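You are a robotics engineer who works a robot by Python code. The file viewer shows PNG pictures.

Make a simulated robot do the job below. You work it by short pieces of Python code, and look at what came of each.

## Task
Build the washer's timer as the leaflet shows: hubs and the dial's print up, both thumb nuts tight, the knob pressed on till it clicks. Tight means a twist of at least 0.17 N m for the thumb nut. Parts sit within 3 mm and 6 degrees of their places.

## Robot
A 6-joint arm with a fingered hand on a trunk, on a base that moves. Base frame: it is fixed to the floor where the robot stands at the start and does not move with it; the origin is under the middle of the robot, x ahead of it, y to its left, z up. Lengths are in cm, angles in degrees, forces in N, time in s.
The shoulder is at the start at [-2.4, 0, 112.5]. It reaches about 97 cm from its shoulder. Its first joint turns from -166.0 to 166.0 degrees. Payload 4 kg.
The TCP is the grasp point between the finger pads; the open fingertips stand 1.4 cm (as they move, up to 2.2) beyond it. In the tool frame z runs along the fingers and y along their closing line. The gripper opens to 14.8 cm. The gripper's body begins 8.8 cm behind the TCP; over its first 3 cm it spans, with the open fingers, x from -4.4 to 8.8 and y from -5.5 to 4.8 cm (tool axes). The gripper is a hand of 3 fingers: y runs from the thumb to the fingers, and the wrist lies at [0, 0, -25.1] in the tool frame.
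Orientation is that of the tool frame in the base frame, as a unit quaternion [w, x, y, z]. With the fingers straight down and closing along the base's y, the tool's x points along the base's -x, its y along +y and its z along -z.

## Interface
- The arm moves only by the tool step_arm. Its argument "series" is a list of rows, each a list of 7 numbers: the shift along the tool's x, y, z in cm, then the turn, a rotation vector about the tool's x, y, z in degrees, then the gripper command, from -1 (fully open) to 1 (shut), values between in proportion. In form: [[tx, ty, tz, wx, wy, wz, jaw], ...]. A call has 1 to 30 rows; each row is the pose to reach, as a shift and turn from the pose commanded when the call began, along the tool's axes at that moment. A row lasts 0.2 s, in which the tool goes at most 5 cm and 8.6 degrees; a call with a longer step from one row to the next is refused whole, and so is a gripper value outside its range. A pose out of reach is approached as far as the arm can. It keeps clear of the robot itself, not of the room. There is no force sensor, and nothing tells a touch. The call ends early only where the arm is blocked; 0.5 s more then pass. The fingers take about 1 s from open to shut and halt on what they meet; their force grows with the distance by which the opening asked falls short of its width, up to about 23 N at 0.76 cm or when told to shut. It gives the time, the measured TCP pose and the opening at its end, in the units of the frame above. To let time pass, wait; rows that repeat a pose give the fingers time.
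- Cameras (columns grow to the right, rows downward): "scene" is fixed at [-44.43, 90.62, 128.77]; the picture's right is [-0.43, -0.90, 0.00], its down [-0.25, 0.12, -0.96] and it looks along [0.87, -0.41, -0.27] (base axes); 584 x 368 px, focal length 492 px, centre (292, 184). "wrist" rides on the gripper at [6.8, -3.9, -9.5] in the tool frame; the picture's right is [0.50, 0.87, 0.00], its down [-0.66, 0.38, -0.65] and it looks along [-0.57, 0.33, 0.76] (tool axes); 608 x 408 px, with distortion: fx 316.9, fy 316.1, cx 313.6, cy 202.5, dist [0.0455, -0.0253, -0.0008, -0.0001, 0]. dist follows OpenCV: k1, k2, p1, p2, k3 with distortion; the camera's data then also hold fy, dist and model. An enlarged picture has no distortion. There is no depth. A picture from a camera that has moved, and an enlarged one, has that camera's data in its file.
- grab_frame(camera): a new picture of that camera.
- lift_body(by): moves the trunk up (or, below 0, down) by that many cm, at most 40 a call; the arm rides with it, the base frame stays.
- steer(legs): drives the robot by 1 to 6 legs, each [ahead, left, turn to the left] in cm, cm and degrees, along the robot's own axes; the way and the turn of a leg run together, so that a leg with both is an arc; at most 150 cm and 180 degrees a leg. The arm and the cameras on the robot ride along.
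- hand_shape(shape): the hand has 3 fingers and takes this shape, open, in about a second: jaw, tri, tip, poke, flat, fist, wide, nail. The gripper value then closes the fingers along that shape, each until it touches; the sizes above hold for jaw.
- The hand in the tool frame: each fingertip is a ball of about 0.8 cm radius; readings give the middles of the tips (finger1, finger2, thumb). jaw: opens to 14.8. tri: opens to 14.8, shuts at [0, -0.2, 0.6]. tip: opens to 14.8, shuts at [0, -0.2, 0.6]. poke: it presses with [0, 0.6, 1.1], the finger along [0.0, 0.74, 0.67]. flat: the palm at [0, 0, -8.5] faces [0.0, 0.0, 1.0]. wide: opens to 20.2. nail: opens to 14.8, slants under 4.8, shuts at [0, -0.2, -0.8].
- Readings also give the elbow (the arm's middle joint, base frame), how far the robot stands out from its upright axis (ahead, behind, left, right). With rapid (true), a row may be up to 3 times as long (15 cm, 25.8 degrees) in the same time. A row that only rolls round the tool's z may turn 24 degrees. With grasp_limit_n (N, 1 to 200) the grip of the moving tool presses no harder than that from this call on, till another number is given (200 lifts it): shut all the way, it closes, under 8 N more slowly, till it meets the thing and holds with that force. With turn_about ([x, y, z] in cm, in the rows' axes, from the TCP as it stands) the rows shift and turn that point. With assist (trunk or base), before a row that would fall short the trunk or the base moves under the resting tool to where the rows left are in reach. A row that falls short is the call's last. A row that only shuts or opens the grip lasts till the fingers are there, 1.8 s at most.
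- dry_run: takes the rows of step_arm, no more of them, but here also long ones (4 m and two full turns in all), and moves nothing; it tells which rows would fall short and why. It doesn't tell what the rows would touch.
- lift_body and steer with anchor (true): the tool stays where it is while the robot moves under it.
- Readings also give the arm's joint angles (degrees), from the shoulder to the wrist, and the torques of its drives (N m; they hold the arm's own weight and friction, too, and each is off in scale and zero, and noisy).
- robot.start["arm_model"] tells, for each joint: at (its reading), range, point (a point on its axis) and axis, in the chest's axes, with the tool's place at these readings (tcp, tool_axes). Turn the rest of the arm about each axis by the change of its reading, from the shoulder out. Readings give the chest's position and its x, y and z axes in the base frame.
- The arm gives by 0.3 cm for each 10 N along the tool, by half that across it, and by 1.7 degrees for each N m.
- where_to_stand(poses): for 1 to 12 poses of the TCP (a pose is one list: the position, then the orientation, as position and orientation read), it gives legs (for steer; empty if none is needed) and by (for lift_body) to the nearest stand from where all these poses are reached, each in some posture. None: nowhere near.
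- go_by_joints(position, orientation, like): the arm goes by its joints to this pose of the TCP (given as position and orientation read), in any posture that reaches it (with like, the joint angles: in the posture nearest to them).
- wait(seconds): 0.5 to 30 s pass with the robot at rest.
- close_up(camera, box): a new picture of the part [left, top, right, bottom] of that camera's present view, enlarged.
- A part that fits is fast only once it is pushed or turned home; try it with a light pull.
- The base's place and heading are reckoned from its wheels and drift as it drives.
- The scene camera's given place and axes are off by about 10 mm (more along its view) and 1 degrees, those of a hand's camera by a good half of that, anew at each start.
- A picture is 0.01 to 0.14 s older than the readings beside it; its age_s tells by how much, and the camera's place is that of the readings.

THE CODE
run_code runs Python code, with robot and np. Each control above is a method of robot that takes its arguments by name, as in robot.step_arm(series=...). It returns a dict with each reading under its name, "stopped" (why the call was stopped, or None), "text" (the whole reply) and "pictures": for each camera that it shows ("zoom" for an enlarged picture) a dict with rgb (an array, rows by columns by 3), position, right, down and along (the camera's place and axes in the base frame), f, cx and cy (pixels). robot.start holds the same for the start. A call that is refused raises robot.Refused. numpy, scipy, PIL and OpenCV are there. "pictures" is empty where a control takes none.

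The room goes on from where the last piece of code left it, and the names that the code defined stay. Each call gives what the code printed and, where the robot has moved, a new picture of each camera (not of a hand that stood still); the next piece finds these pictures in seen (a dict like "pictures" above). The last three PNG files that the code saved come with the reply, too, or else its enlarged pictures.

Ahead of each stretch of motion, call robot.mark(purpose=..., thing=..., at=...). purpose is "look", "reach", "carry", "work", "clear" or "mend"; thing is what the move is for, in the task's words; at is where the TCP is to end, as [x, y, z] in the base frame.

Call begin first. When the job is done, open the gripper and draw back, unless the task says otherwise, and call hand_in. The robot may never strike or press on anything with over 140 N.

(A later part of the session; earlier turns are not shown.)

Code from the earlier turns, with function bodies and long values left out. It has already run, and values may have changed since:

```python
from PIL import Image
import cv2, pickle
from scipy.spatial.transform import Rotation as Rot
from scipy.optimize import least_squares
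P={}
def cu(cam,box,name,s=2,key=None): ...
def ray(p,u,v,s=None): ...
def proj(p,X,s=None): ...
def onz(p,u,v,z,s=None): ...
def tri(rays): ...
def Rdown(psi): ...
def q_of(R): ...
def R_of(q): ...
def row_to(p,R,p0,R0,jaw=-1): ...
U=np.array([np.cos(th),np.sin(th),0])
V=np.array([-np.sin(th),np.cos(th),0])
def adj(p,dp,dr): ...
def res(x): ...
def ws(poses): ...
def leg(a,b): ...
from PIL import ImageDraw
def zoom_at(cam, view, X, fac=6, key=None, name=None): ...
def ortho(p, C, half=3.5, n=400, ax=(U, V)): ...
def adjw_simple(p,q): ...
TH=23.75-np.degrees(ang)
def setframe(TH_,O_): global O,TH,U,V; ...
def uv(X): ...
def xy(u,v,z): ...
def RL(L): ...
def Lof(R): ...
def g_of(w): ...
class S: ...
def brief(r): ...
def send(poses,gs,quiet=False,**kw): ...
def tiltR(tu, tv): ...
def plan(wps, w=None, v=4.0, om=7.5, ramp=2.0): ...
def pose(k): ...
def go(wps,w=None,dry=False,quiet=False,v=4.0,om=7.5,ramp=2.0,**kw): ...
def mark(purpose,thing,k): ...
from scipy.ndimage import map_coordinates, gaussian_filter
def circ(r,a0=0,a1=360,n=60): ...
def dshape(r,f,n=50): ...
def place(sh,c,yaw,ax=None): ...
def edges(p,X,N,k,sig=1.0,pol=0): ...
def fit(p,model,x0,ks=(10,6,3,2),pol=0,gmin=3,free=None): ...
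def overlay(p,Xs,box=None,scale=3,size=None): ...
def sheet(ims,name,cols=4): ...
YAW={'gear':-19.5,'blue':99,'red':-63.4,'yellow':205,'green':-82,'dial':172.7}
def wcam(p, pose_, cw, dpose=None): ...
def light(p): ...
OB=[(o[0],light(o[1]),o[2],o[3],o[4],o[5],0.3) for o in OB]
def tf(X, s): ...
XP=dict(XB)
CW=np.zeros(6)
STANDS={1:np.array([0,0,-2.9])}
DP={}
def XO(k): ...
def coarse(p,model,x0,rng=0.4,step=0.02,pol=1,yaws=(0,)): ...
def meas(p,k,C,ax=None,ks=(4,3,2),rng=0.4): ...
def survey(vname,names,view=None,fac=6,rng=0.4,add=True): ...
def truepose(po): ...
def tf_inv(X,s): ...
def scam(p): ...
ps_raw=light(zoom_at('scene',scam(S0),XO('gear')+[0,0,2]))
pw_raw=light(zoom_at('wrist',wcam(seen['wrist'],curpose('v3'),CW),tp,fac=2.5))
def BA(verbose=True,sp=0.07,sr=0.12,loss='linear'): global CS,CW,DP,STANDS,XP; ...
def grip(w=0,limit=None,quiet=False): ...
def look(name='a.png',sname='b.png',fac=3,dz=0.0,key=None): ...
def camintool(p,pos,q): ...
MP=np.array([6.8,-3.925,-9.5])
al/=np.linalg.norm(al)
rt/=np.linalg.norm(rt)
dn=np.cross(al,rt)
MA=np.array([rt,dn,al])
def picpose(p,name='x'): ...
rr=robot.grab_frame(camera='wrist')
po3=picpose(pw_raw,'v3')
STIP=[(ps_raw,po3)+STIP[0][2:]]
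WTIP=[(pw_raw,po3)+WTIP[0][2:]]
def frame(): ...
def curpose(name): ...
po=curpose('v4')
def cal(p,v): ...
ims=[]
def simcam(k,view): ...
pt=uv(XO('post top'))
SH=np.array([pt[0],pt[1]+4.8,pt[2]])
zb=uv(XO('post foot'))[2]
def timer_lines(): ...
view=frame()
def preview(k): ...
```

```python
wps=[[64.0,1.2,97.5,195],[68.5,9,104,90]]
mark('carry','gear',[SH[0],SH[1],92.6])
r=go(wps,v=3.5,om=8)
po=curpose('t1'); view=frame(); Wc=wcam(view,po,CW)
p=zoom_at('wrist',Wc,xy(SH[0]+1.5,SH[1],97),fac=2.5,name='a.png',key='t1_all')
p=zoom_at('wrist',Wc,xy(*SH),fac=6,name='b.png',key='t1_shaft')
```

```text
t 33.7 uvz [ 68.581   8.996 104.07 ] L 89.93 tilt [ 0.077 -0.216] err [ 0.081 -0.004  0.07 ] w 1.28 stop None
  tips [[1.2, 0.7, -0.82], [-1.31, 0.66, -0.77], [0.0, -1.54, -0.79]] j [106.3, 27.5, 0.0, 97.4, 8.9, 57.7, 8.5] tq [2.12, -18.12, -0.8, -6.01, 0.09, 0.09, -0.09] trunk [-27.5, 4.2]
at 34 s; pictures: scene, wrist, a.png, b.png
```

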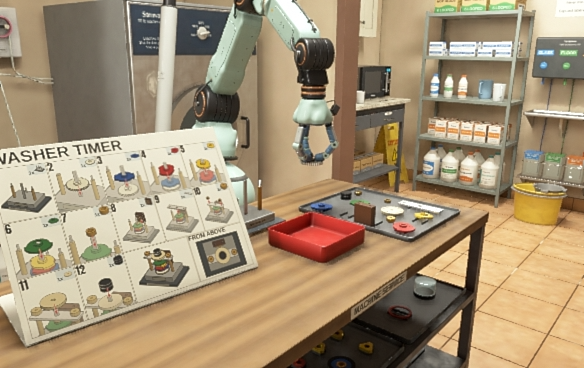

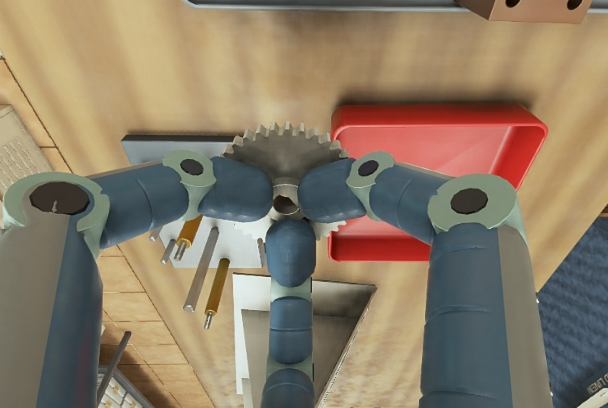

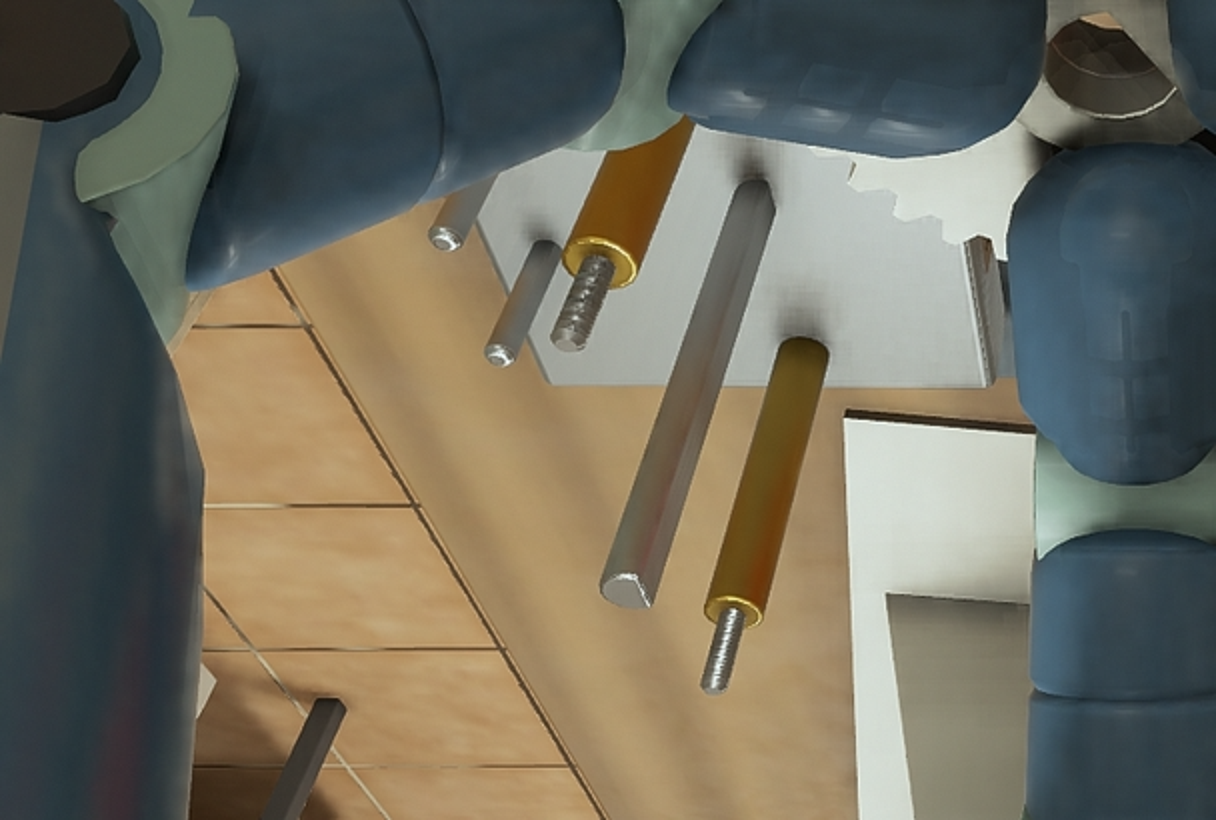

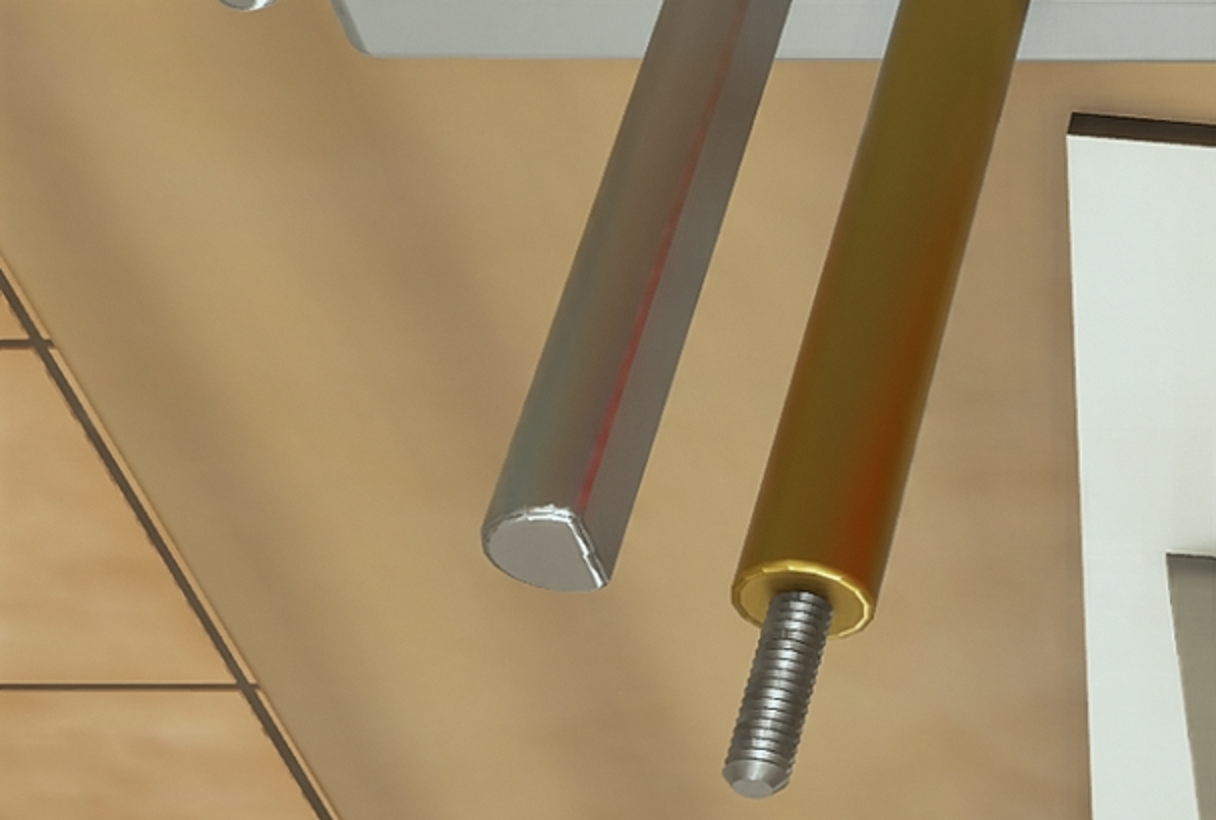

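```python
EZ=np.array([0,0,1.])
def shoot(view=None,fac=3,need=None):
    # enlarged tiles of the whole wrist view, taken on demand
    view=view or frame(); return {'view':view,'tiles':{},'fac':fac,'w':S.r['gripper_width'],'shape':S.r['shape'],'pose':picpose(view),'cmd':(S.p.copy(),S.R)}
def tile(sh,i,j):
    if (i,j) not in sh['tiles']:
        f=sh['fac']; w=608/f; h=408/f; n=f+1
        l=(608-w)*i/(n-1); t=(408-h)*j/(n-1)
        sh['tiles'][(i,j)]=cu('wrist',[l,t,l+w,t+h],None,s=1)
    return sh['tiles'][(i,j)]
def alltiles(sh):
    for i in range(sh['fac']+1):
        for j in range(sh['fac']+1): tile(sh,i,j)
    return sh
def campose(tp,tR):
    Rc=Rot.from_rotvec(np.radians(CW[3:]))
    return tp+tR.apply(MP+CW[:3]),tR.apply(Rc.apply(MA))
def withcam(p,c,A):
    o=dict(p); o['position']=c; o['right'],o['down'],o['along']=A; return o
def finger_caps(w,shape='nail'):
    r=w/2+0.8
    if shape=='nail' and w<4.8: tip=np.array([r,-0.82]); j3=tip+[2.06,-0.45]
    else: tip=np.array([r,0.6]); j3=tip+[0,-2.1]
    b=np.array([3.9,-8.4]); l1,l2=4.75,3.45; d=j3-b; D=min(np.linalg.norm(d),l1+l2-1e-3); e=d/np.linalg.norm(d)
    a=(l1*l1-l2*l2+D*D)/(2*D); j2=b+a*e+np.sqrt(max(l1*l1-a*a,0))*np.array([e[1],-e[0]])
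    out=[]
    for az in (30,150,270):
        c,s=np.cos(np.radians(az)),np.sin(np.radians(az)); f=lambda q:np.array([q[0]*c,q[0]*s,q[1]])
        out+=[(f(tip),f(j3),1.1),(f(j3),f(j2),1.2),(f(j2),f(b),1.3)]
    return out
def seg_hit(c,X,a,b,r):
    # do the sight lines c->X pass within r of segment ab
    t=np.linspace(0,1,max(3,int(np.linalg.norm(b-a)/min(r,0.5)*2))); Q=a+t[:,None]*(b-a)
    d=X-c; L=np.linalg.norm(d,axis=1); d=d/L[:,None]
    s=(Q-c)@d.T; dist2=((Q-c)**2).sum(1)[:,None]-s*s
    return ((dist2<r*r)&(s<L[None]-0.0)).any(0)
def disc_hit(c,X,C,n,r):
    d=X-c; t=((C-c)@n)/(d@n); Q=c+t[:,None]*d
    return (t>0)&(t<0.999)&(np.linalg.norm(Q-C,axis=1)<r)
def sil(cxy,r,z0,z1,cam,n=14):
    d=cam[:2]-cxy[:2]; D=np.linalg.norm(d); a=np.arctan2(d[1],d[0]); b=np.arccos(min(r/D,1)); z=np.linspace(z0,z1,n); X=[]
    for s in (1,-1): X.append(np.c_[np.full(n,cxy[0]+r*np.cos(a+s*b)),np.full(n,cxy[1]+r*np.sin(a+s*b)),z])
    return np.vstack(X),np.tile(EZ,(2*n,1))
def arc(c,r,cam,a0,a1,n=12):
    # angles counted from the direction to the camera
    a=np.arctan2(cam[1]-c[1],cam[0]-c[0])+np.radians(np.linspace(a0,a1,n))
    return np.c_[c[0]+r*np.cos(a),c[1]+r*np.sin(a),np.full(n,c[2])],np.c_[-np.sin(a),np.cos(a),np.zeros(n)]
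TM=dict(u=SH[0],v=SH[1],tau=0.0,zb=zb,zs=SH[2],rs=0.49,fs=0.25,phi=183.,dp=4.8,rp=0.5,zp=zb+6.06,rt=0.23,zt=SH[2],pu=4.65,pv=1.6,rq=0.27,zq=zb+3.3)
def tpt(T,a,b,z):
    t=np.radians(T['tau']); return xy(T['u']+a*np.cos(t)-b*np.sin(t),T['v']+a*np.sin(t)+b*np.cos(t),z)
def timer_model(T,cam,zlow=None,skip=()):
    G=[]; zl=T['zb']+0.4
    def add(name,owner,XT_): 
        if name not in skip and owner not in skip: G.append((name,owner)+XT_)
    for s,nm in ((1,'L'),(-1,'R')):
        c=tpt(T,0,s*T['dp'],T['zp'])
        add('post','post'+nm,sil(c,T['rp'],zl,T['zp']-0.3,cam,20))
        add('postfoot','post'+nm,arc(tpt(T,0,s*T['dp'],T['zb']),T['rp'],cam,-70,70))
        X,Tn=arc(c-[0,0,0.03],T['rp']-0.005,cam,100,260,14); add('postsh','post'+nm,(X,Tn))
        add('stud','stud'+nm,sil(c,T['rt'],T['zp']+0.5,T['zt']-0.25,cam,8))
        add('studtip','stud'+nm,arc(tpt(T,0,s*T['dp'],T['zt']),0.125,cam,130,230,5))
        c=tpt(T,T['pu'],s*T['pv'],T['zq'])
        add('pin','pin'+nm,sil(c,T['rq'],zl,T['zq']-0.3,cam,10))
        add('pinfoot','pin'+nm,arc(tpt(T,T['pu'],s*T['pv'],T['zb']),T['rq'],cam,-60,60,6))
    c=tpt(T,0,0,T['zs']); ph=np.radians(T['phi']+TH); e=np.array([np.cos(ph),np.sin(ph),0]); e2=np.cross(EZ,e)
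    X,Tn=sil(c,T['rs'],zlow or zl,T['zs']-0.2,cam,24); h=np.sqrt(T['rs']**2-T['fs']**2)
    for sl in (slice(0,24),slice(24,48)):
        o=X[sl][0]-c; o[2]=0
        if o@e>T['fs']:
            side=np.cross(EZ,c-cam); sg=np.sign(o@side); cand=[T['fs']*e+h*e2,T['fs']*e-h*e2]
            o2=max(cand,key=lambda q:sg*(q@side)); X[sl]+=o2-o
    add('shaft','shaft',(X,Tn))
    X,N=place(dshape(T['rs']-0.02,T['fs']-0.02,n=30),c-[0,0,0.02],T['phi']); d=cam-c; d[2]=0; d/=np.linalg.norm(d)
    add('shafttop','shaft',(X,np.cross(EZ,N))); 
    return G
def timer_caps(T):
    C={}
    for s,nm in ((1,'L'),(-1,'R')):
        C['post'+nm]=(tpt(T,0,s*T['dp'],T['zb']),tpt(T,0,s*T['dp'],T['zp']-0.2),T['rp']+0.08)
        C['stud'+nm]=(tpt(T,0,s*T['dp'],T['zp']),tpt(T,0,s*T['dp'],T['zt']-0.1),T['rt']+0.08)
        C['pin'+nm]=(tpt(T,T['pu'],s*T['pv'],T['zb']),tpt(T,T['pu'],s*T['pv'],T['zq']-0.1),T['rq']+0.08)
    C['shaft']=(tpt(T,0,0,T['zb']),tpt(T,0,0,T['zs']-0.2),T['rs']+0.08)
    return C
def find_edges(sh,c,A,X,Tn,k,ok=None,pol=None):
    # returns unit normals of the planes through the camera (camera frame) that hold the found edges
    full=proj(withcam(sh['view'],c,A),X,s=1); f=sh['fac']; w=608/f;h=408/f
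    front=((X-c)@A[2])>1
    ins=front&(full[:,0]>3)&(full[:,0]<605)&(full[:,1]>3)&(full[:,1]<405)
    if ok is not None: ins&=ok
    I=np.clip(np.round((full[:,0]-w/2)/(608-w)*f),0,f).astype(int); J=np.clip(np.round((full[:,1]-h/2)/(408-h)*f),0,f).astype(int)
    M=np.zeros((len(X),3)); Wt=np.zeros(len(X))
    for ij in set(zip(I[ins].tolist(),J[ins].tolist())):
        m=np.where(ins&(I==ij[0])&(J==ij[1]))[0]; t0=tile(sh,*ij)
        if '_b' not in t0: t0['_b']=gaussian_filter(t0['rgb'].astype(np.float32),(0.8,0.8,0))
        p=withcam(t0,c,A); a=proj(p,X[m],s=1); t=proj(p,X[m]+0.01*Tn[m],s=1)-a; t/=np.linalg.norm(t,axis=1)[:,None]; n=np.c_[-t[:,1],t[:,0]]
        s=np.arange(-k-0.5,k+0.51,0.25); prof=0
        for dt in (-1,0,1):
            q=(a+dt*t)[:,None,:]+s[None,:,None]*n[:,None,:]-0.5
            prof=prof+np.stack([map_coordinates(t0['_b'][...,ch],[q[...,1],q[...,0]],order=1,mode='nearest') for ch in range(3)],-1)/3
        g=np.linalg.norm(prof[:,4:]-prof[:,:-4],axis=2); sm=s[2:-2]
        pk=np.zeros_like(g,bool); pk[:,1:-1]=(g[:,1:-1]>=g[:,:-2])&(g[:,1:-1]>=g[:,2:])
        i=(np.sqrt(g)*pk*np.exp(-0.5*(sm/k)**2)).argmax(1); ar=np.arange(len(m)); i=np.clip(i,1,len(sm)-2)
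        den=g[ar,i-1]-2*g[ar,i]+g[ar,i+1]; off=sm[i]+0.25*np.clip(0.5*(g[ar,i-1]-g[ar,i+1])/np.minimum(den,-1e-6),-1,1)
        e=a+off[:,None]*n
        r1=np.c_[(e[:,0]-p['cx'])/p['f'],(e[:,1]-p['cy'])/p['f'],np.ones(len(m))]
        nn=np.cross(r1,np.c_[t,np.zeros(len(m))]); M[m]=nn/np.linalg.norm(nn[:,:2],axis=1)[:,None]*950
        H,Wd=t0['rgb'].shape[:2]
        Wt[m]=np.clip((g[ar,i]-2)/6,0,1)*pk[ar,i]*((e[:,0]>2)&(e[:,0]<Wd-2)&(e[:,1]>2)&(e[:,1]<H-2))
    return M,Wt
def eres(c,A,X,M,Wt):
    Y=(X-c)@A.T; return Wt*np.sum(M*Y,1)/Y[:,2]
def shpose(sh,d=None):
    d=sh.get('d',np.zeros(6)) if d is None else d
    return sh['pose'][0]+d[:3],Rot.from_rotvec(np.radians(d[3:]))*sh['pose'][1]
def timer_vis(sh,T,G,c,tp,tR):
    caps=timer_caps(T); oks=[]
    for name,owner,X,Tn in G:
        ok=np.ones(len(X),bool)
        for a,b,r in finger_caps(sh['w'],sh['shape']): ok&=~seg_hit(c,X,tp+tR.apply(a),tp+tR.apply(b),r)
        for o,(a,b,r) in caps.items():
            if o!=owner and not(name.startswith('stud') and o=='post'+owner[-1]): ok&=~seg_hit(c,X,a,b,r)
        for z,r in sh.get('held',[]): ok&=~disc_hit(c,X,tp+tR.apply([0,0,z]),tR.apply(EZ),r)
        for C,r in sh.get('discs',[]): ok&=~disc_hit(c,X,C,EZ,r)
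        for a,b,r in sh.get('caps',[]): ok&=~seg_hit(c,X,a,b,r)
        if name=='shafttop':
            N=np.cross(Tn,EZ); d=c-X; d[:,2]=0; ok&=np.sum(N*d,1)/np.linalg.norm(d,axis=1)<0.05
        oks.append(ok)
    return np.concatenate(oks)
def fit_timer(shs,free=(),ks=(8,5,3,2),sp=0.1,sr=0.1,prior={}):
    global TM
    for k in ks:
        data=[]
        for sh in shs:
            tp,tR=shpose(sh); c,A=campose(tp,tR); G=timer_model(TM,c,sh.get('zlow'),sh.get('skip',()))
            X=np.vstack([g[2] for g in G]); Tn=np.vstack([g[3] for g in G])
            ok=timer_vis(sh,TM,G,c,tp,tR); data.append(find_edges(sh,c,A,X,Tn,k,ok)); sh['names']=np.concatenate([[g[0]+':'+g[1]]*len(g[2]) for g in G])
        def res(x,raw=False):
            T=dict(TM); T.update(zip(free,x)); r=[]; out=[]
            for i,(sh,(M,Wt)) in enumerate(zip(shs,data)):
                d=x[len(free)+6*i:len(free)+6*i+6]; c,A=campose(*shpose(sh,d))
                X=np.vstack([g[2] for g in timer_model(T,c,sh.get('zlow'),sh.get('skip',()))]); e=eres(c,A,X,M,Wt); out.append((e,Wt,X))
                f_=max(0.4,k/6); r+=[np.sign(e)*f_*np.sqrt(np.log1p((e/f_)**2))/0.6,d[:3]/sp,d[3:]/sr]
            r.append(np.array([(T[n]-prior.get(n,(TM[n],1))[0])/prior.get(n,(0,10 if n in('phi','tau') else 1.0))[1] for n in free]))
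            return out if raw else np.concatenate(r)
        x0=np.r_[[TM[n] for n in free],np.concatenate([sh.get('d',np.zeros(6)) for sh in shs])]
        s=least_squares(res,x0,x_scale='jac',max_nfev=15)
        out=res(s.x,True); TM.update(zip(free,s.x))
        for i,sh in enumerate(shs): sh['d']=s.x[len(free)+6*i:len(free)+6*i+6]; sh['out']=out[i]
    sd=np.sqrt(np.diag(np.linalg.inv(s.jac.T@s.jac)))
    if free: print({n:(round(float(TM[n]),3),round(float(sd[i]),3)) for i,n in enumerate(free)})
    for i,sh in enumerate(shs):
        e,Wt,X=sh['out']; print('d',sh['d'],'sd',sd[len(free)+6*i:len(free)+6*i+3],'med %.2f'%np.median(np.abs(e[Wt>0.3]/Wt[Wt>0.3])),'n',(Wt>0.3).sum(),'in',((np.abs(e)<0.6*Wt)&(Wt>0.3)).sum())
def show_fit(sh,name='a.png',X=None,Wt=None,e=None,cam=None,box=None):
    c,A=cam or campose(*shpose(sh))
    if X is None: e,Wt,X=sh['out']
    q=proj(withcam(sh['view'],c,A),X,s=1); m=Wt>0
    if box is None: lo=np.maximum(q[m].min(0)-12,0); hi=np.minimum(q[m].max(0)+12,[608,408])
    else: lo,hi=np.array(box[:2]),np.array(box[2:])
    sc=min(1200/(hi-lo)[0],900/(hi-lo)[1]); W_,H_=((hi-lo)*sc).astype(int)
    gx,gy=np.meshgrid(lo[0]+(np.arange(W_)+.5)/sc,lo[1]+(np.arange(H_)+.5)/sc); v=sh['view']
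    im=cv2.remap(v['rgb'],(gx-.5).astype(np.float32),(gy-.5).astype(np.float32),cv2.INTER_CUBIC)
    und=cv2.undistortPoints(np.dstack([(gx-v['cx'])/v['f'],(gy-v['cy'])/v['fy']]).reshape(-1,1,2),np.eye(3),np.array(v['dist'])).reshape(H_,W_,2)
    for t in sh['tiles'].values():
        mx=(und[...,0]*t['f']+t['cx']-.5).astype(np.float32); my=(und[...,1]*t['f']+t['cy']-.5).astype(np.float32)
        ok=(mx>1)&(mx<t['rgb'].shape[1]-2)&(my>1)&(my<t['rgb'].shape[0]-2)
        if ok.any(): im[ok]=cv2.remap(t['rgb'],mx,my,cv2.INTER_CUBIC)[ok]
    im=Image.fromarray(im); d=ImageDraw.Draw(im)
    for (x,y),w_,e_ in zip((q-lo)*sc,Wt,e if e is not None else 0*Wt):
        if w_>0: d.ellipse([x-1.5,y-1.5,x+1.5,y+1.5],fill=(0,255,0) if abs(e_)<0.6*w_ else (255,0,255))
    im.save(name)
T1=alltiles(shoot()); T1['held']=[(0,2.9),(0.6,2.9)]
pa_=wcam(P['t1_all'],T1['pose'],CW)
for nm,px,z in [('shaft foot',(756,194),zb),('postL foot',(803,349),zb),('pinL foot',(543,249),zb)]: print(nm,uv(onz(pa_,*px,z)))
for nm,px,c in [('shaft top',(626,591),None)]:
    o,d=ray(pa_,*px); 
    for z in (99.3,99.6,99.9): print(z,uv(o+d*(z-o[2])/d[2]))
for nm,px in [('pinL',(501,355)),('pinR',(446,239))]:
    print(nm,[uv(onz(pa_,*px,z)) for z in (95,95.3,95.6)])
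for nm,px in [('shL',(735,612)),('shR',(601,262))]: print(nm,uv(onz(pa_,*px,TM['zp'])))
for nm,px in [('tL',(714,688)),('tR',(567,343))]: print(nm,uv(onz(pa_,*px,TM['zt'])))
```

```text
shaft foot [77.061 23.174 91.809]
postL foot [77.011 27.839 91.809]
pinL foot [81.619 24.725 91.809]
99.3 [77.76  24.801 99.3  ]
99.6 [77.543 24.301 99.6  ]
99.9 [77.326 23.8   99.9  ]
pinL [array([81.119, 24.074, 95.   ]), array([80.898, 23.702, 95.3  ]), array([80.677, 23.33 , 95.6  ])]
pinR [array([81.108, 21.005, 95.   ]), array([80.887, 20.683, 95.3  ]), array([80.666, 20.36 , 95.6  ])]
shL [76.978 27.897 97.869]
shR [76.913 18.411 97.869]
tL [76.979 27.87  99.349]
tR [76.927 18.423 99.349]
at 34 s; pictures: 178_zoom.png, 179_zoom.png, 180_zoom.png
```

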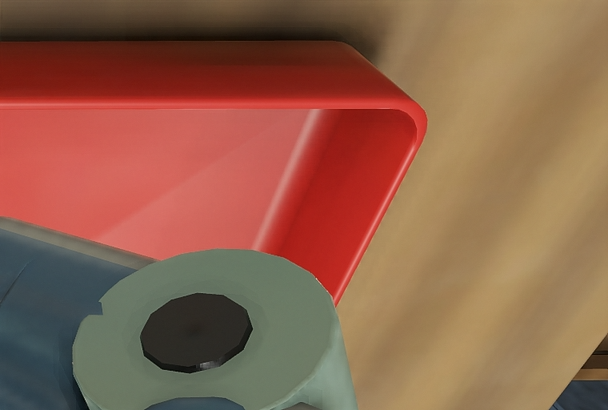

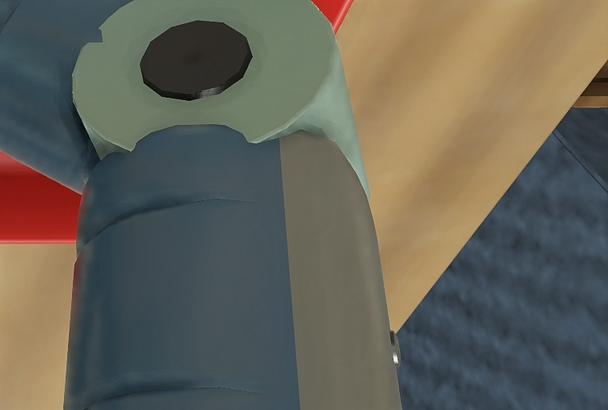

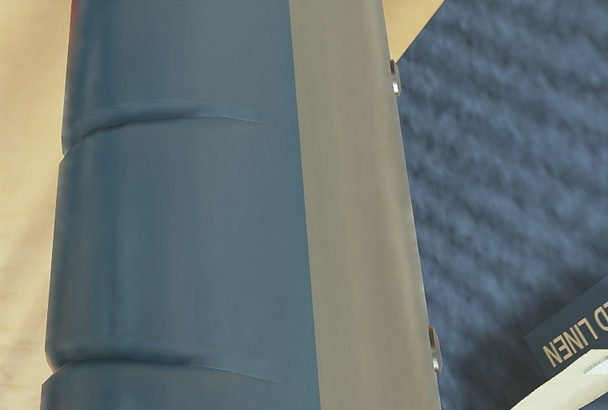

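```python
TM.update(u=76.95,v=23.15,tau=-0.3,zs=100.33,dp=4.73,pu=4.65,pv=1.58,zq=94.4,zp=97.87,zt=99.35,zb=91.81)
T1['d']=np.zeros(6)
fit_timer([T1],free=['u','v','tau','zs','dp','pu','pv','rs','rp','rt','rq','zp','zt','phi','fs'],ks=(8,5,3,2),sp=0.03,sr=0.05)
show_fit(T1)
```

```text
{'u': (76.998, 0.037), 'v': (23.225, 0.05), 'tau': (-0.375, 0.071), 'zs': (100.294, 0.015), 'dp': (4.735, 0.013), 'pu': (4.556, 0.011), 'pv': (1.578, 0.013), 'rs': (0.487, 0.004), 'rp': (0.536, 0.003), 'rt': (0.236, 0.003), 'rq': (0.291, 0.004), 'zp': (97.896, 0.015), 'zt': (99.366, 0.015), 'phi': (182.408, 9.97), 'fs': (0.198, 0.078)}
d [ 0.     0.    -0.     0.01  -0.072 -0.   ] sd [0.03 0.03 0.03] med 0.07 n 220 in 214
at 34 s; pictures: a.png
```

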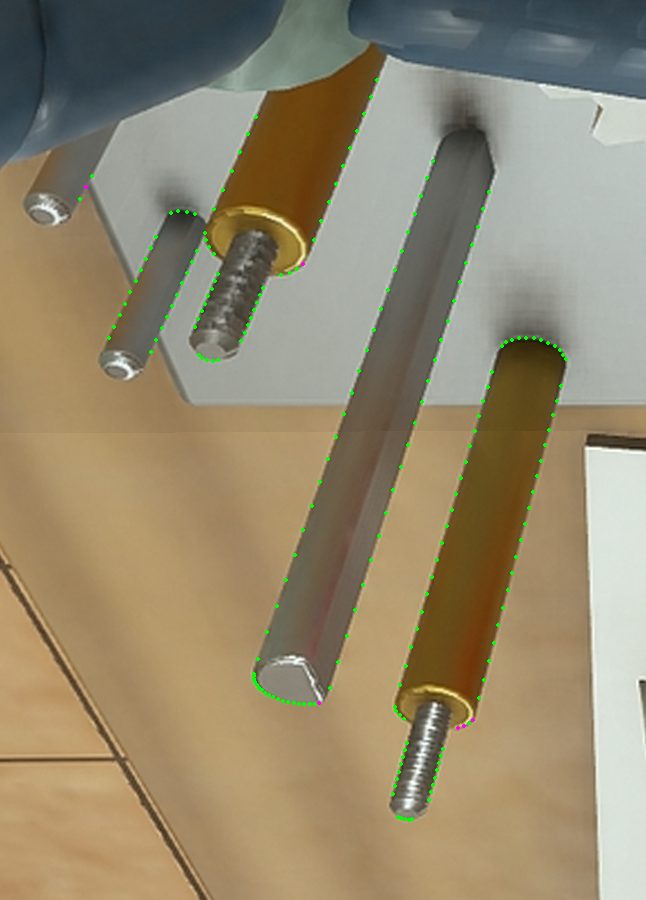

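```python
def polar_outline(p,C,r0=1.9,r1=3.3,n=1440):
    a=np.radians(np.arange(n)*360/n); rr=np.arange(r0,r1,0.005)
    X=C+(np.cos(a)[:,None,None]*U+np.sin(a)[:,None,None]*V)*rr[None,:,None]
    q=proj(p,X.reshape(-1,3),s=1)-0.5
    return np.stack([map_coordinates(p['rgb'][...,c].astype(float),[q[:,1],q[:,0]],order=1) for c in range(3)],-1).reshape(n,len(rr),3)
rows=[]
for key,k,v,stn in [('v2_gear','gear','v2',2),('w1_blue','blue','v1',1),('w0_red','red','v0',0),('v2_green','green','v2',2)]:
    p=cal(P[key],v)
    if stn==0: 
        s_=STANDS[2]; p=adj(p,tf(p['position'],s_)-p['position'],[0,0,s_[2]]); stn=2
    C=tf(XP[k],STANDS[stn])-[0,0,0.46]
    im=polar_outline(p,C,2.2,3.0); rows.append(im.transpose(1,0,2)[::-1])
im=Image.fromarray(np.vstack(rows).astype(np.uint8)); d=ImageDraw.Draw(im)
for a in range(0,360,30): d.text((a*4+2,0),str(a),fill=(255,0,0)); d.line([a*4,0,a*4,8],fill=(255,0,0))
im.save('a.png')
g=rows[0][::-1].sum(2)[60:130].mean(0); F=np.fft.rfft(g-g.mean()); print(np.argsort(-np.abs(F))[:5])
```

```text
[ 1  2  3 36  4]
at 34 s; pictures: a.png
```

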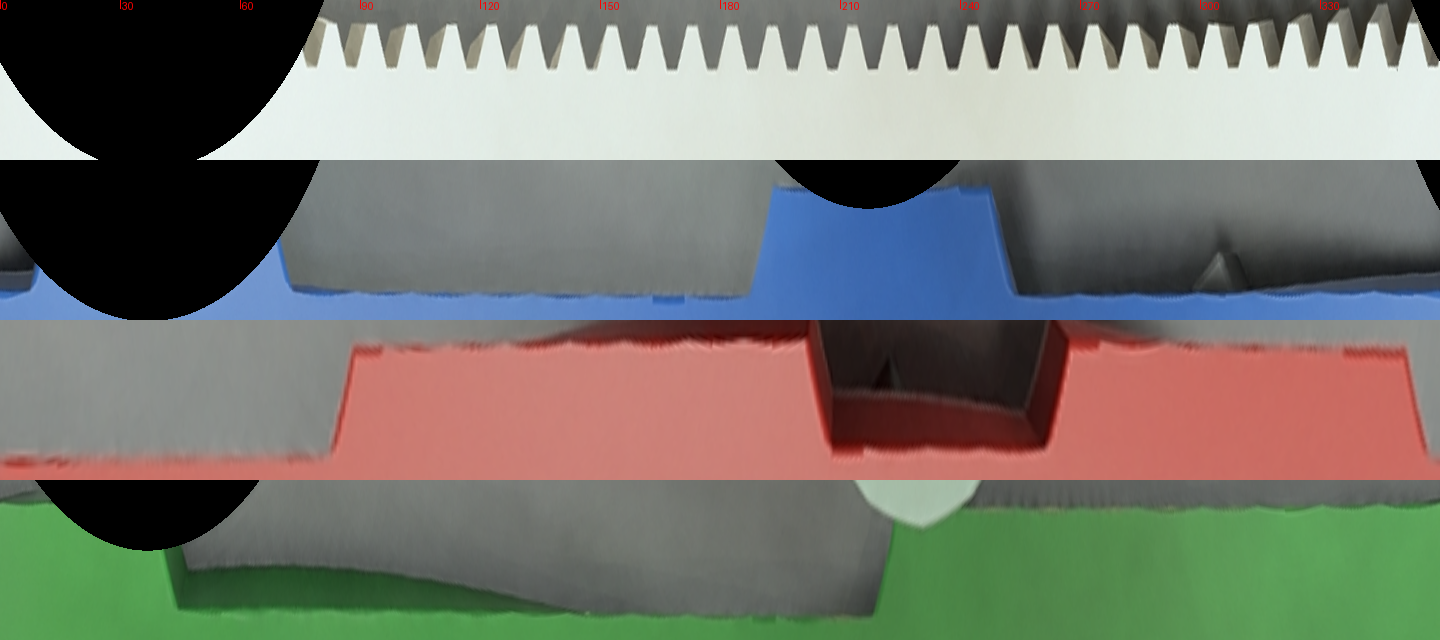

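```python
def polyline(pts,step=0.25,margin=0.15,closed=True):
    pts=np.array(pts,float); X=[];T=[]
    for a,b in zip(pts,np.roll(pts,-1,0) if closed else pts[1:]):
        L=np.linalg.norm(b-a); n=max(1,int(L/step))
        t=np.linspace(margin,1-margin,n) if n>1 else [0.5]
        for s in t: X.append(a+s*(b-a)); T.append((b-a)/L)
    return np.array(X),np.array(T)
def pol(r,a,z): return [r*np.cos(np.radians(a)),r*np.sin(np.radians(a)),z]
def ring(r,z,a0=0,a1=360,n=36,c=(0,0)):
    s=circ(r,a0,a1,n); return np.c_[s[:,:2]+c,np.full(len(s),z)],np.c_[-s[:,3],s[:,2],np.zeros(len(s))]
def dring(z,r=0.522,f=0.277,n=24):
    s=dshape(r,f,n); return np.c_[s[:,:2],np.full(len(s),z)],np.c_[-s[:,3],s[:,2],np.zeros(len(s))]
def cat(*L): return np.vstack([l[0] for l in L]),np.vstack([l[1] for l in L])
HUB=0.46
def cam_model(lobes):
    L=[dring(0),ring(0.925,0,n=24)]
    for i,(a,b) in enumerate(lobes):
        nx=lobes[(i+1)%len(lobes)][0]; nx+=360*np.ceil((b-nx)/360)
        L+=[ring(2.868,-HUB,a+5,b-5,int((b-a)/5)),ring(2.335,-HUB,b+6,nx-6,int((nx-b)/6))]
        L+=[polyline([pol(2.335,a-3,-HUB),pol(2.872,a+3,-HUB)],0.08,0.2,False),polyline([pol(2.872,b-3,-HUB),pol(2.335,b+3,-HUB)],0.08,0.2,False)]
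    return cat(*L)
gp=[]
for i in range(36):
    a=3.6+10*i; gp+=[pol(2.655,a-3.65,-HUB),pol(2.875,a-1.3,-HUB),pol(2.875,a+1.3,-HUB),pol(2.655,a+3.65,-HUB)]
MODEL={'gear':cat(dring(0),ring(0.925,0,n=24),polyline(gp,1.0)),'blue':cam_model([(90,150),(270,330)]),'red':cam_model([(150,270),(330,420)]),
       'green':cam_model([(300,480)]),'yellow':cam_model([(30,90),(210,270)])}
THICK={'gear':1.04,'blue':0.92,'red':0.92,'green':0.92,'yellow':0.92}
def partR(x): return tiltR(-x[4],-x[5])*Rot.from_euler('z',x[3]+TH,degrees=True)   # x: u,v,z,yaw, lean of its top toward u, v
def part_pts(kind,x):
    X,T=MODEL[kind]; R=partR(x); return xy(*x[:3])+R.apply(X),R.apply(T)
def hand_vis(sh,c,X,shrink=0.0):
    tp,tR=shpose(sh); ok=np.ones(len(X),bool)
    for a,b,r in finger_caps(sh['w'],sh['shape']): ok&=~seg_hit(c,X,tp+tR.apply(a),tp+tR.apply(b),r-shrink)
    return ok
def fit_part(sh,kind,x0,ks=(8,5,3,2),sig=(1,1,1,10,3,3),search=None,quiet=False,extra=None):
    c,A=campose(*shpose(sh)); x=np.array(x0,float); x0=x.copy()
    def vis(X):
        ok=hand_vis(sh,c,X,0.08)
        if extra: ok&=extra(c,X)
        return ok
    if search:
        best=None; X,Tn=part_pts(kind,x); ok=vis(X)
        v=sh['view']; g=gaussian_filter(v['rgb'].astype(np.float32),(0.7,0.7,0)); gy,gx=np.gradient(g,axis=(0,1)); cam=withcam(v,c,A)
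        for dy in search[1]:
            y=x.copy(); y[3]+=dy; X,Tn=part_pts(kind,y); X=X[ok];Tn=Tn[ok]
            a=proj(cam,X,s=1); t=proj(cam,X+0.01*Tn,s=1)-a; t/=np.linalg.norm(t,axis=1)[:,None]
            J0=(proj(cam,X+0.1*U,s=1)-a)/0.1;J1=(proj(cam,X+0.1*V,s=1)-a)/0.1
            gg=np.arange(-search[0],search[0]+1e-6,0.04); A_,B_=[m.ravel() for m in np.meshgrid(gg,gg)]
            q=a[None]+A_[:,None,None]*J0+B_[:,None,None]*J1-0.5
            d=sum((map_coordinates(gx[...,ch],[q[...,1],q[...,0]],order=1)*-t[:,1]+map_coordinates(gy[...,ch],[q[...,1],q[...,0]],order=1)*t[:,0])**2 for ch in range(3))
            sc=np.minimum(d,900)**0.25; sc=sc.mean(1); i=sc.argmax()
            if best is None or sc[i]>best[0]: y[0]+=A_[i];y[1]+=B_[i]; best=(sc[i],y)
        x=best[1]
    for k in ks:
        X,Tn=part_pts(kind,x); M,Wt=find_edges(sh,c,A,X,Tn,k,vis(X)); f_=max(0.4,k/6)
        def res(y):
            e=eres(c,A,part_pts(kind,y)[0],M,Wt); return np.r_[np.sign(e)*f_*np.sqrt(np.log1p((e/f_)**2))/0.6,(y-x0)/np.array(sig)]
        s=least_squares(res,x,x_scale='jac'); x=s.x
    X=part_pts(kind,x)[0]; e=eres(c,A,X,M,Wt); sh['out']=(e,Wt,X)
    sd=np.sqrt(np.diag(np.linalg.inv(s.jac.T@s.jac)))
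    if not quiet: print(kind,x,'sd',sd,'n',(Wt>0.3).sum(),'in',((np.abs(e)<0.6*Wt)&(Wt>0.3)).sum())
    return x
def in_hand(sh,x):
    tp,tR=shpose(sh); return tR.inv().apply(xy(*x[:3])-tp),tR.inv()*partR(x)
def from_hand(tp,tR,H):
    R=tR*H[1]; n=R.apply(EZ); e=R.apply([1,0,0])
    return np.r_[uv(tp+tR.apply(H[0])),np.degrees(np.arctan2(e@V,e@U)),np.degrees(np.arcsin([n@U,n@V]))]
tp,tR=shpose(T1)
x0=np.r_[uv(tp+tR.apply([0,0,-0.5])),-20.6+90-217,0,0]
x=fit_part(T1,'gear',x0,search=(0.3,[-2,-1,0,1,2]),ks=(4,3,2)); show_fit(T1)
H=in_hand(T1,x); print(H[0],from_hand(tp,tR,H),Lof(tR))
```

```text
gear [  68.537    8.981  104.447 -146.955   -0.671   -0.2  ] sd [0.003 0.008 0.012 0.063 0.137 0.13 ] n 84 in 64
[ 0.003 -0.099 -0.444] [  68.537    8.981  104.447 -146.954   -0.671   -0.2  ] 89.98334634577098
at 34 s; pictures: a.png
```

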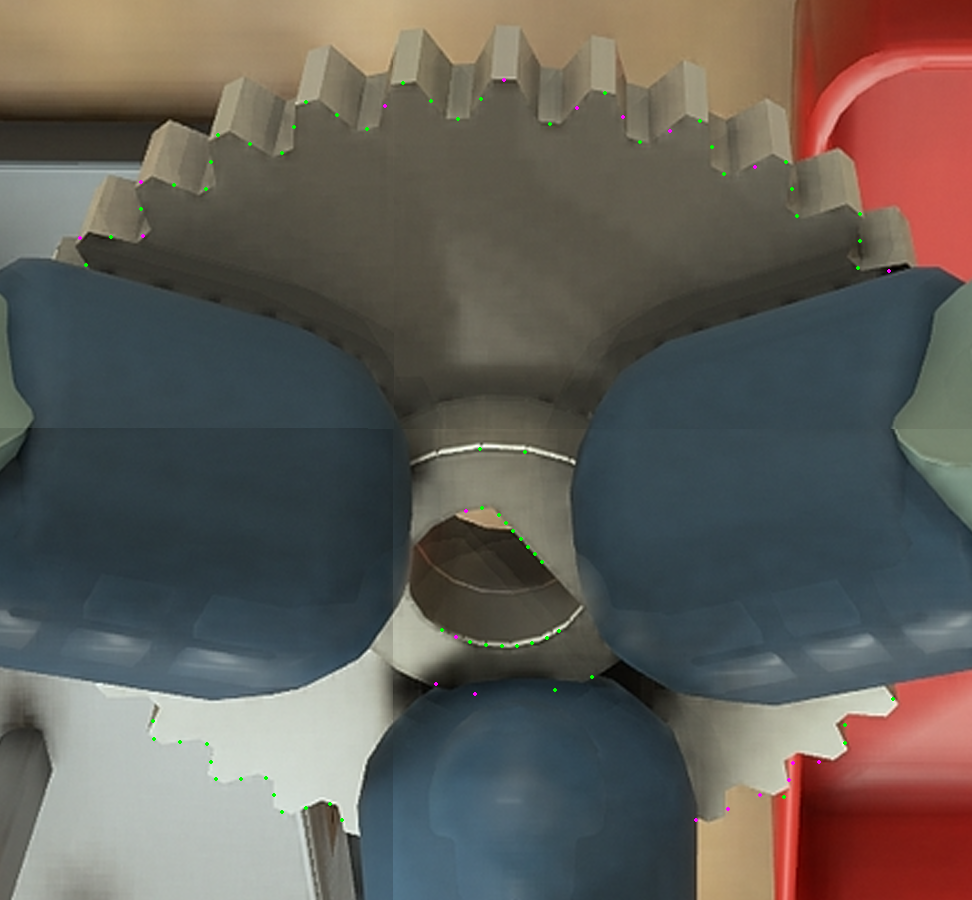

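```python
HG=H
k=[TM['u'],TM['v'],108.6,60]
mark('carry','gear',[TM['u'],TM['v'],92.6])
r=go([k],v=3.5,om=8)
T2=alltiles(shoot()); T2['held']=[(0,2.9),(0.6,2.9)]
fit_timer([T2],ks=(12,8,5,3),sp=0.15,sr=0.15)
fit_timer([T1,T2],free=['u','v','tau','zs','dp','pu','pv','rs','rp','rt','rq','zp','zt','zb','phi','fs'],ks=(4,3,2),sp=0.05,sr=0.08)
show_fit(T2)
c,A=campose(*shpose(T2)); p=zoom_at('wrist',withcam(T2['view'],c,A),tpt(TM,0,0,TM['zs']),name='b.png',key='t2_shaft')
```

```text
t 35.6 uvz [ 77.023  23.288 108.8  ] L 59.85 tilt [ 0.132 -0.219] err [0.025 0.063 0.2  ] w 1.28 stop None
  tips [[1.2, 0.7, -0.82], [-1.31, 0.66, -0.77], [0.0, -1.54, -0.79]] j [125.7, 24.2, 0.0, 97.8, 7.0, 62.9, 20.6] tq [1.25, -16.94, -1.0, -6.6, 0.02, 0.13, -0.07] trunk [-27.5, 4.2]
d [-0.08  -0.165 -0.184 -0.026 -0.048 -0.056] sd [0.007 0.008 0.011] med 0.18 n 215 in 204
{'u': (77.152, 0.047), 'v': (23.463, 0.069), 'tau': (-0.417, 0.063), 'zs': (100.202, 0.074), 'dp': (4.8, 0.02), 'pu': (4.607, 0.019), 'pv': (1.601, 0.007), 'rs': (0.493, 0.003), 'rp': (0.543, 0.003), 'rt': (0.24, 0.002), 'rq': (0.295, 0.002), 'zp': (97.778, 0.083), 'zt': (99.268, 0.077), 'zb': (91.627, 0.107), 'phi': (182.236, 9.969), 'fs': (0.196, 0.079)}
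d [ 0.05  -0.005  0.039  0.08  -0.092  0.013] sd [0.037 0.049 0.039] med 0.08 n 220 in 215
d [-0.05   0.005 -0.039  0.008 -0.039 -0.05 ] sd [0.037 0.049 0.04 ] med 0.12 n 214 in 204
at 36 s; pictures: scene, wrist, a.png, b.png
```

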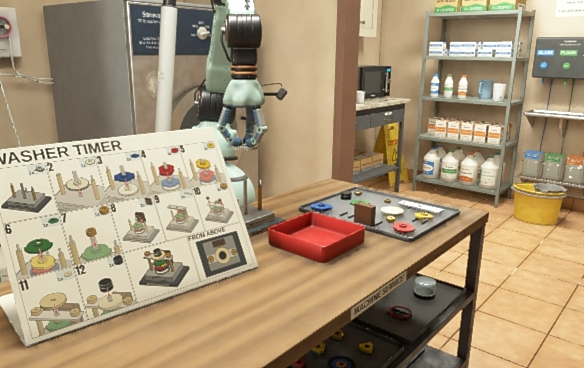

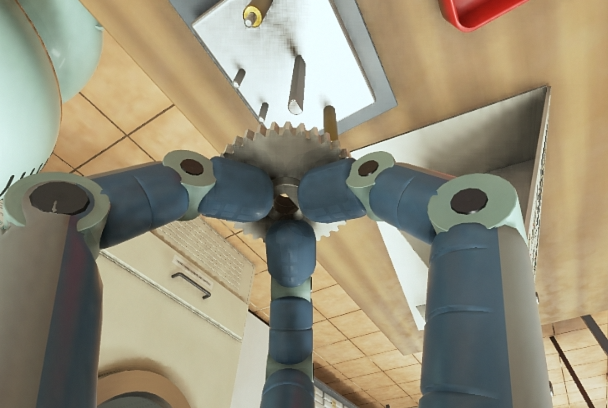

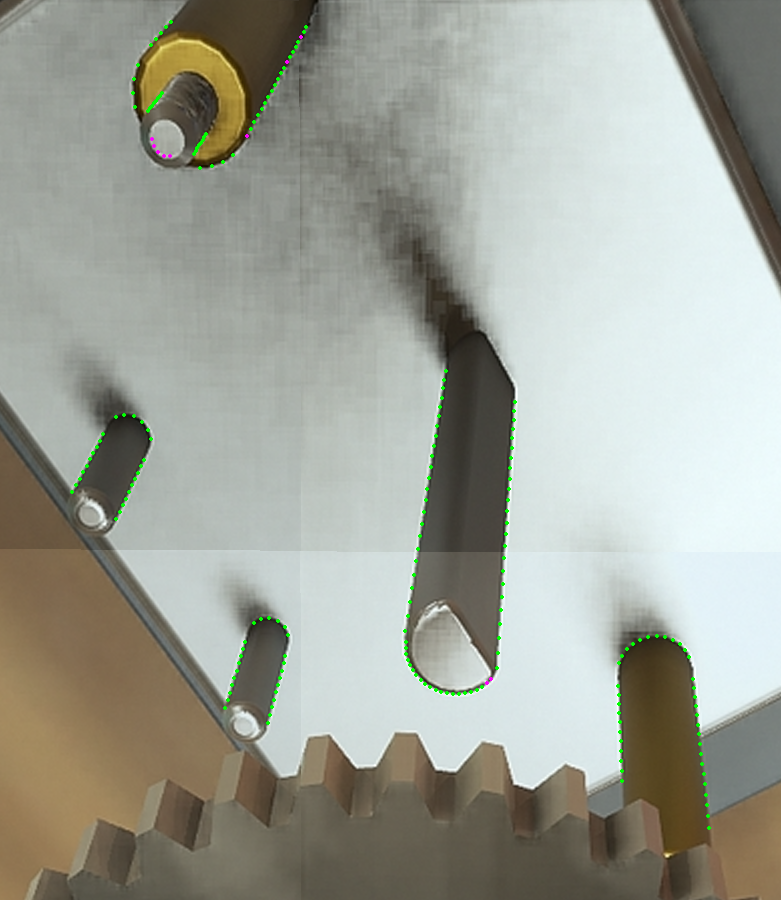

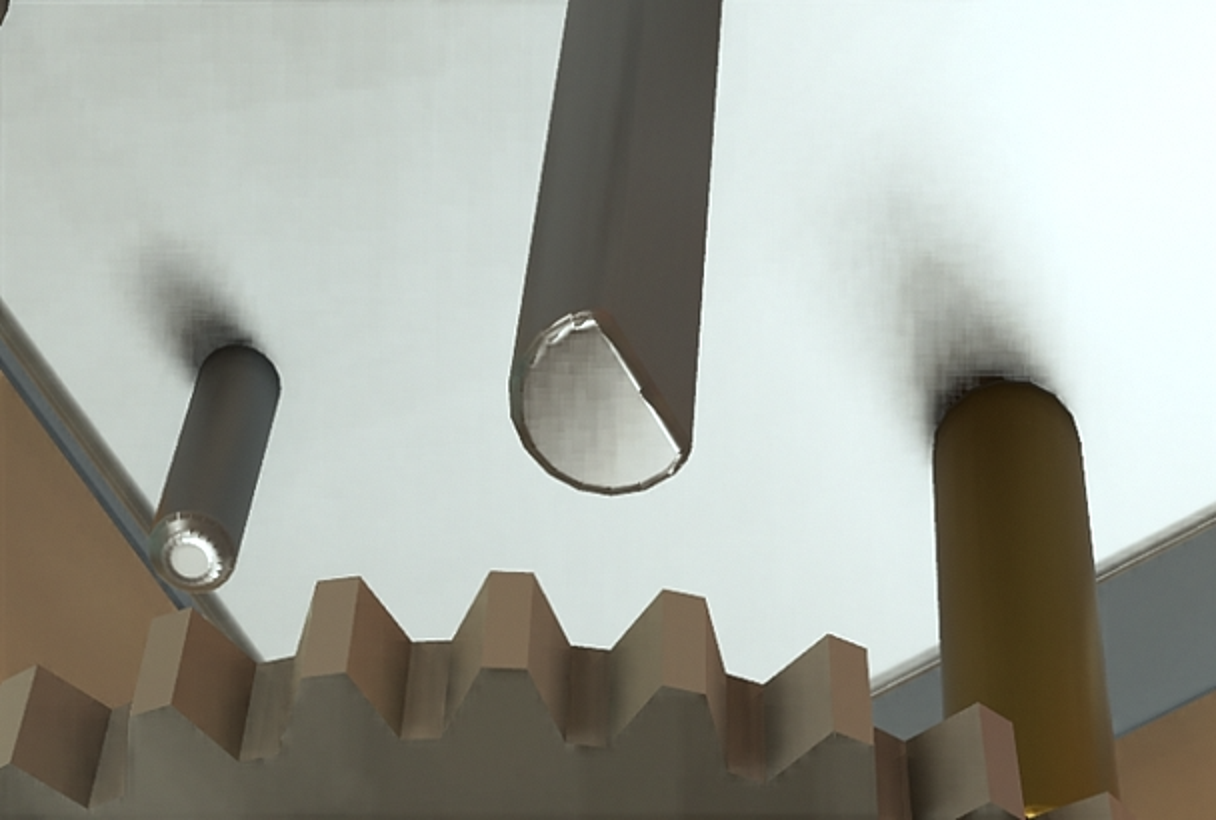

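```python
ims=[]
pc_=cal(P['t2_shaft'],None); c,A=campose(*shpose(T2)); pc_=withcam(P['t2_shaft'],c,A)
pf_=withcam(zoom_at('wrist',withcam(T2['view'],c,A),tpt(TM,0,0,TM['zb']+1)),c,A)
def flatline(x,z):
    y=np.linspace(-0.33,0.33,30); return place(np.c_[np.full(30,x[0]),y,np.ones(30),np.zeros(30)],tpt(TM,0,0,z),x[1])
for pp,z in [(pc_,TM['zs']-0.03),(pf_,TM['zb'])]:
    x,inf=fit(pp,lambda x:flatline(x,z),[0.24,181],ks=(5,3,2),pol=-1 if z>99 else 1); print(x,inf); ims.append(overlay(pp,[flatline(x,z)[0]],size=300))
p=cal(P['w0_plate'],'v0'); s_=STANDS[2]; p=adj(p,tf(p['position'],s_)-p['position'],[0,0,s_[2]])
cs=[]
for k in ['plateh1','plate','plateh2']:
    C=XO(k); C[2]=XO('plateh2')[2]; px,x,inf,im=meas(p,k,C); ims.append(im); cs.append(uv(C)+[x[0],x[1],0]); print(k,cs[-1],x,inf)
print(np.linalg.norm(cs[0]-cs[2]),np.linalg.norm(XO('blk1')-XO('blk2')))
sheet(ims,'a.png',5)
```

```text
[  0.189 179.941] (0.17, 25, 30)
[  0.243 179.245] (0.08, 30, 30)
plateh1 [ 46.871 -17.293  89.769] [0.028 0.004 0.328] (0.15, 56, 60)
plate [ 51.633 -17.352  89.769] [0.048 0.006 0.574] (0.2, 59, 60)
plateh2 [ 56.39  -17.408  89.769] [0.011 0.003 0.314] (0.19, 60, 60)
9.520378617037222 3.174492951676775
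at 36 s; pictures: a.png
```

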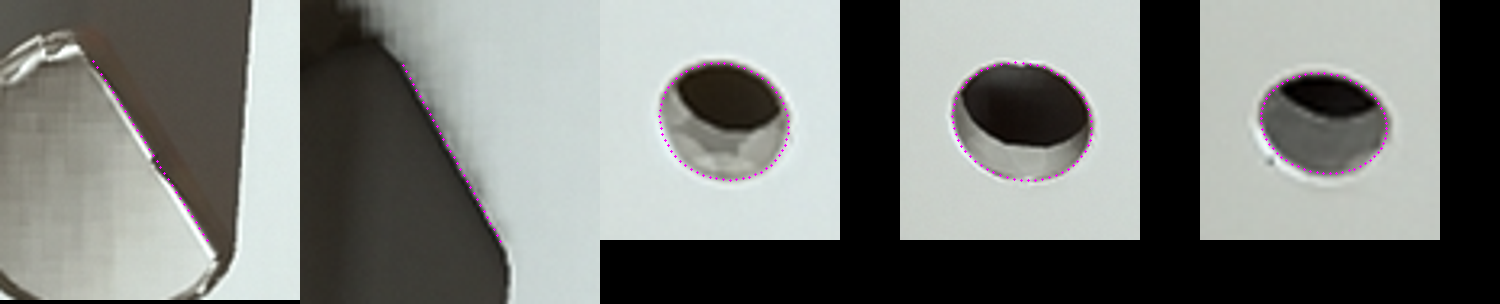

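```python
TM.update(dp=4.76,phi=179.6,fs=0.241)
fit_timer([T1,T2],free=['u','v','tau','zs','pu','pv','rs','rp','rt','rq','zp','zt','zb'],ks=(5,3,2),sp=0.05,sr=0.08)
def part_err(sh,kind,H,depth,target,yaw,**kw):
    tp,tR=shpose(sh); x=fit_part(sh,kind,from_hand(tp,tR,H),**kw); H=in_hand(sh,x)
    b=uv(xy(*x[:3])-partR(x).apply(EZ)*depth); e=b-target; ey=(x[3]-yaw+180)%360-180
    z=tR.apply(EZ)
    print('in hand',H[0],'| foot-target',e,'yaw err %.2f'%ey,'part lean',x[4:],'| tcp-cmd',uv(tp)-uv(sh['cmd'][0]),'L-cmd %.2f'%((Lof(tR)-S.L+180)%360-180),'tool tilt',np.degrees([z@U,z@V]))
    return H,e,ey,x
top=np.array([TM['u'],TM['v'],TM['zs']])
HG,e,ey,x=part_err(T2,'gear',HG,1.04,top,TM['phi'],ks=(4,3,2))
```

```text
{'u': (77.107, 0.037), 'v': (23.369, 0.038), 'tau': (-0.345, 0.063), 'zs': (100.309, 0.038), 'pu': (4.576, 0.007), 'pv': (1.589, 0.003), 'rs': (0.483, 0.002), 'rp': (0.54, 0.002), 'rt': (0.239, 0.002), 'rq': (0.293, 0.002), 'zp': (97.887, 0.041), 'zt': (99.373, 0.04), 'zb': (91.783, 0.045)}
d [ 0.049  0.039  0.069  0.052 -0.079  0.032] sd [0.036 0.038 0.038] med 0.15 n 219 in 212
d [-0.049 -0.039 -0.069 -0.012 -0.051 -0.04 ] sd [0.036 0.038 0.038] med 0.16 n 215 in 203
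gear [  77.027   23.362  109.011 -177.055   -1.783    0.375] sd [0.005 0.005 0.009 0.045 0.089 0.096] n 82 in 61
in hand [-0.034 -0.08  -0.369] | foot-target [-0.048 -0.014  7.663] yaw err 3.34 part lean [-1.783  0.375] | tcp-cmd [-0.04   0.188  0.042] L-cmd -0.03 tool tilt [ 0.167 -0.257]
at 36 s; pictures: none, as the robot has not moved
```

```python
show_fit(T2,'b.png')
a=T1['tiles'][(1,1)]['rgb']; b=T2['tiles'][(1,1)]['rgb']
def edg(i):
    g=gaussian_filter(i.astype(float),(1,1,0)); gy,gx=np.gradient(g,axis=(0,1)); return np.clip(np.sqrt((gx**2+gy**2).sum(2))*25,0,255)
o=np.dstack([edg(a),edg(b),edg(b)]).astype(np.uint8)
Image.fromarray(o).resize((1216,820),Image.BICUBIC).save('a.png')
```

```text
at 36 s; pictures: b.png, a.png
```

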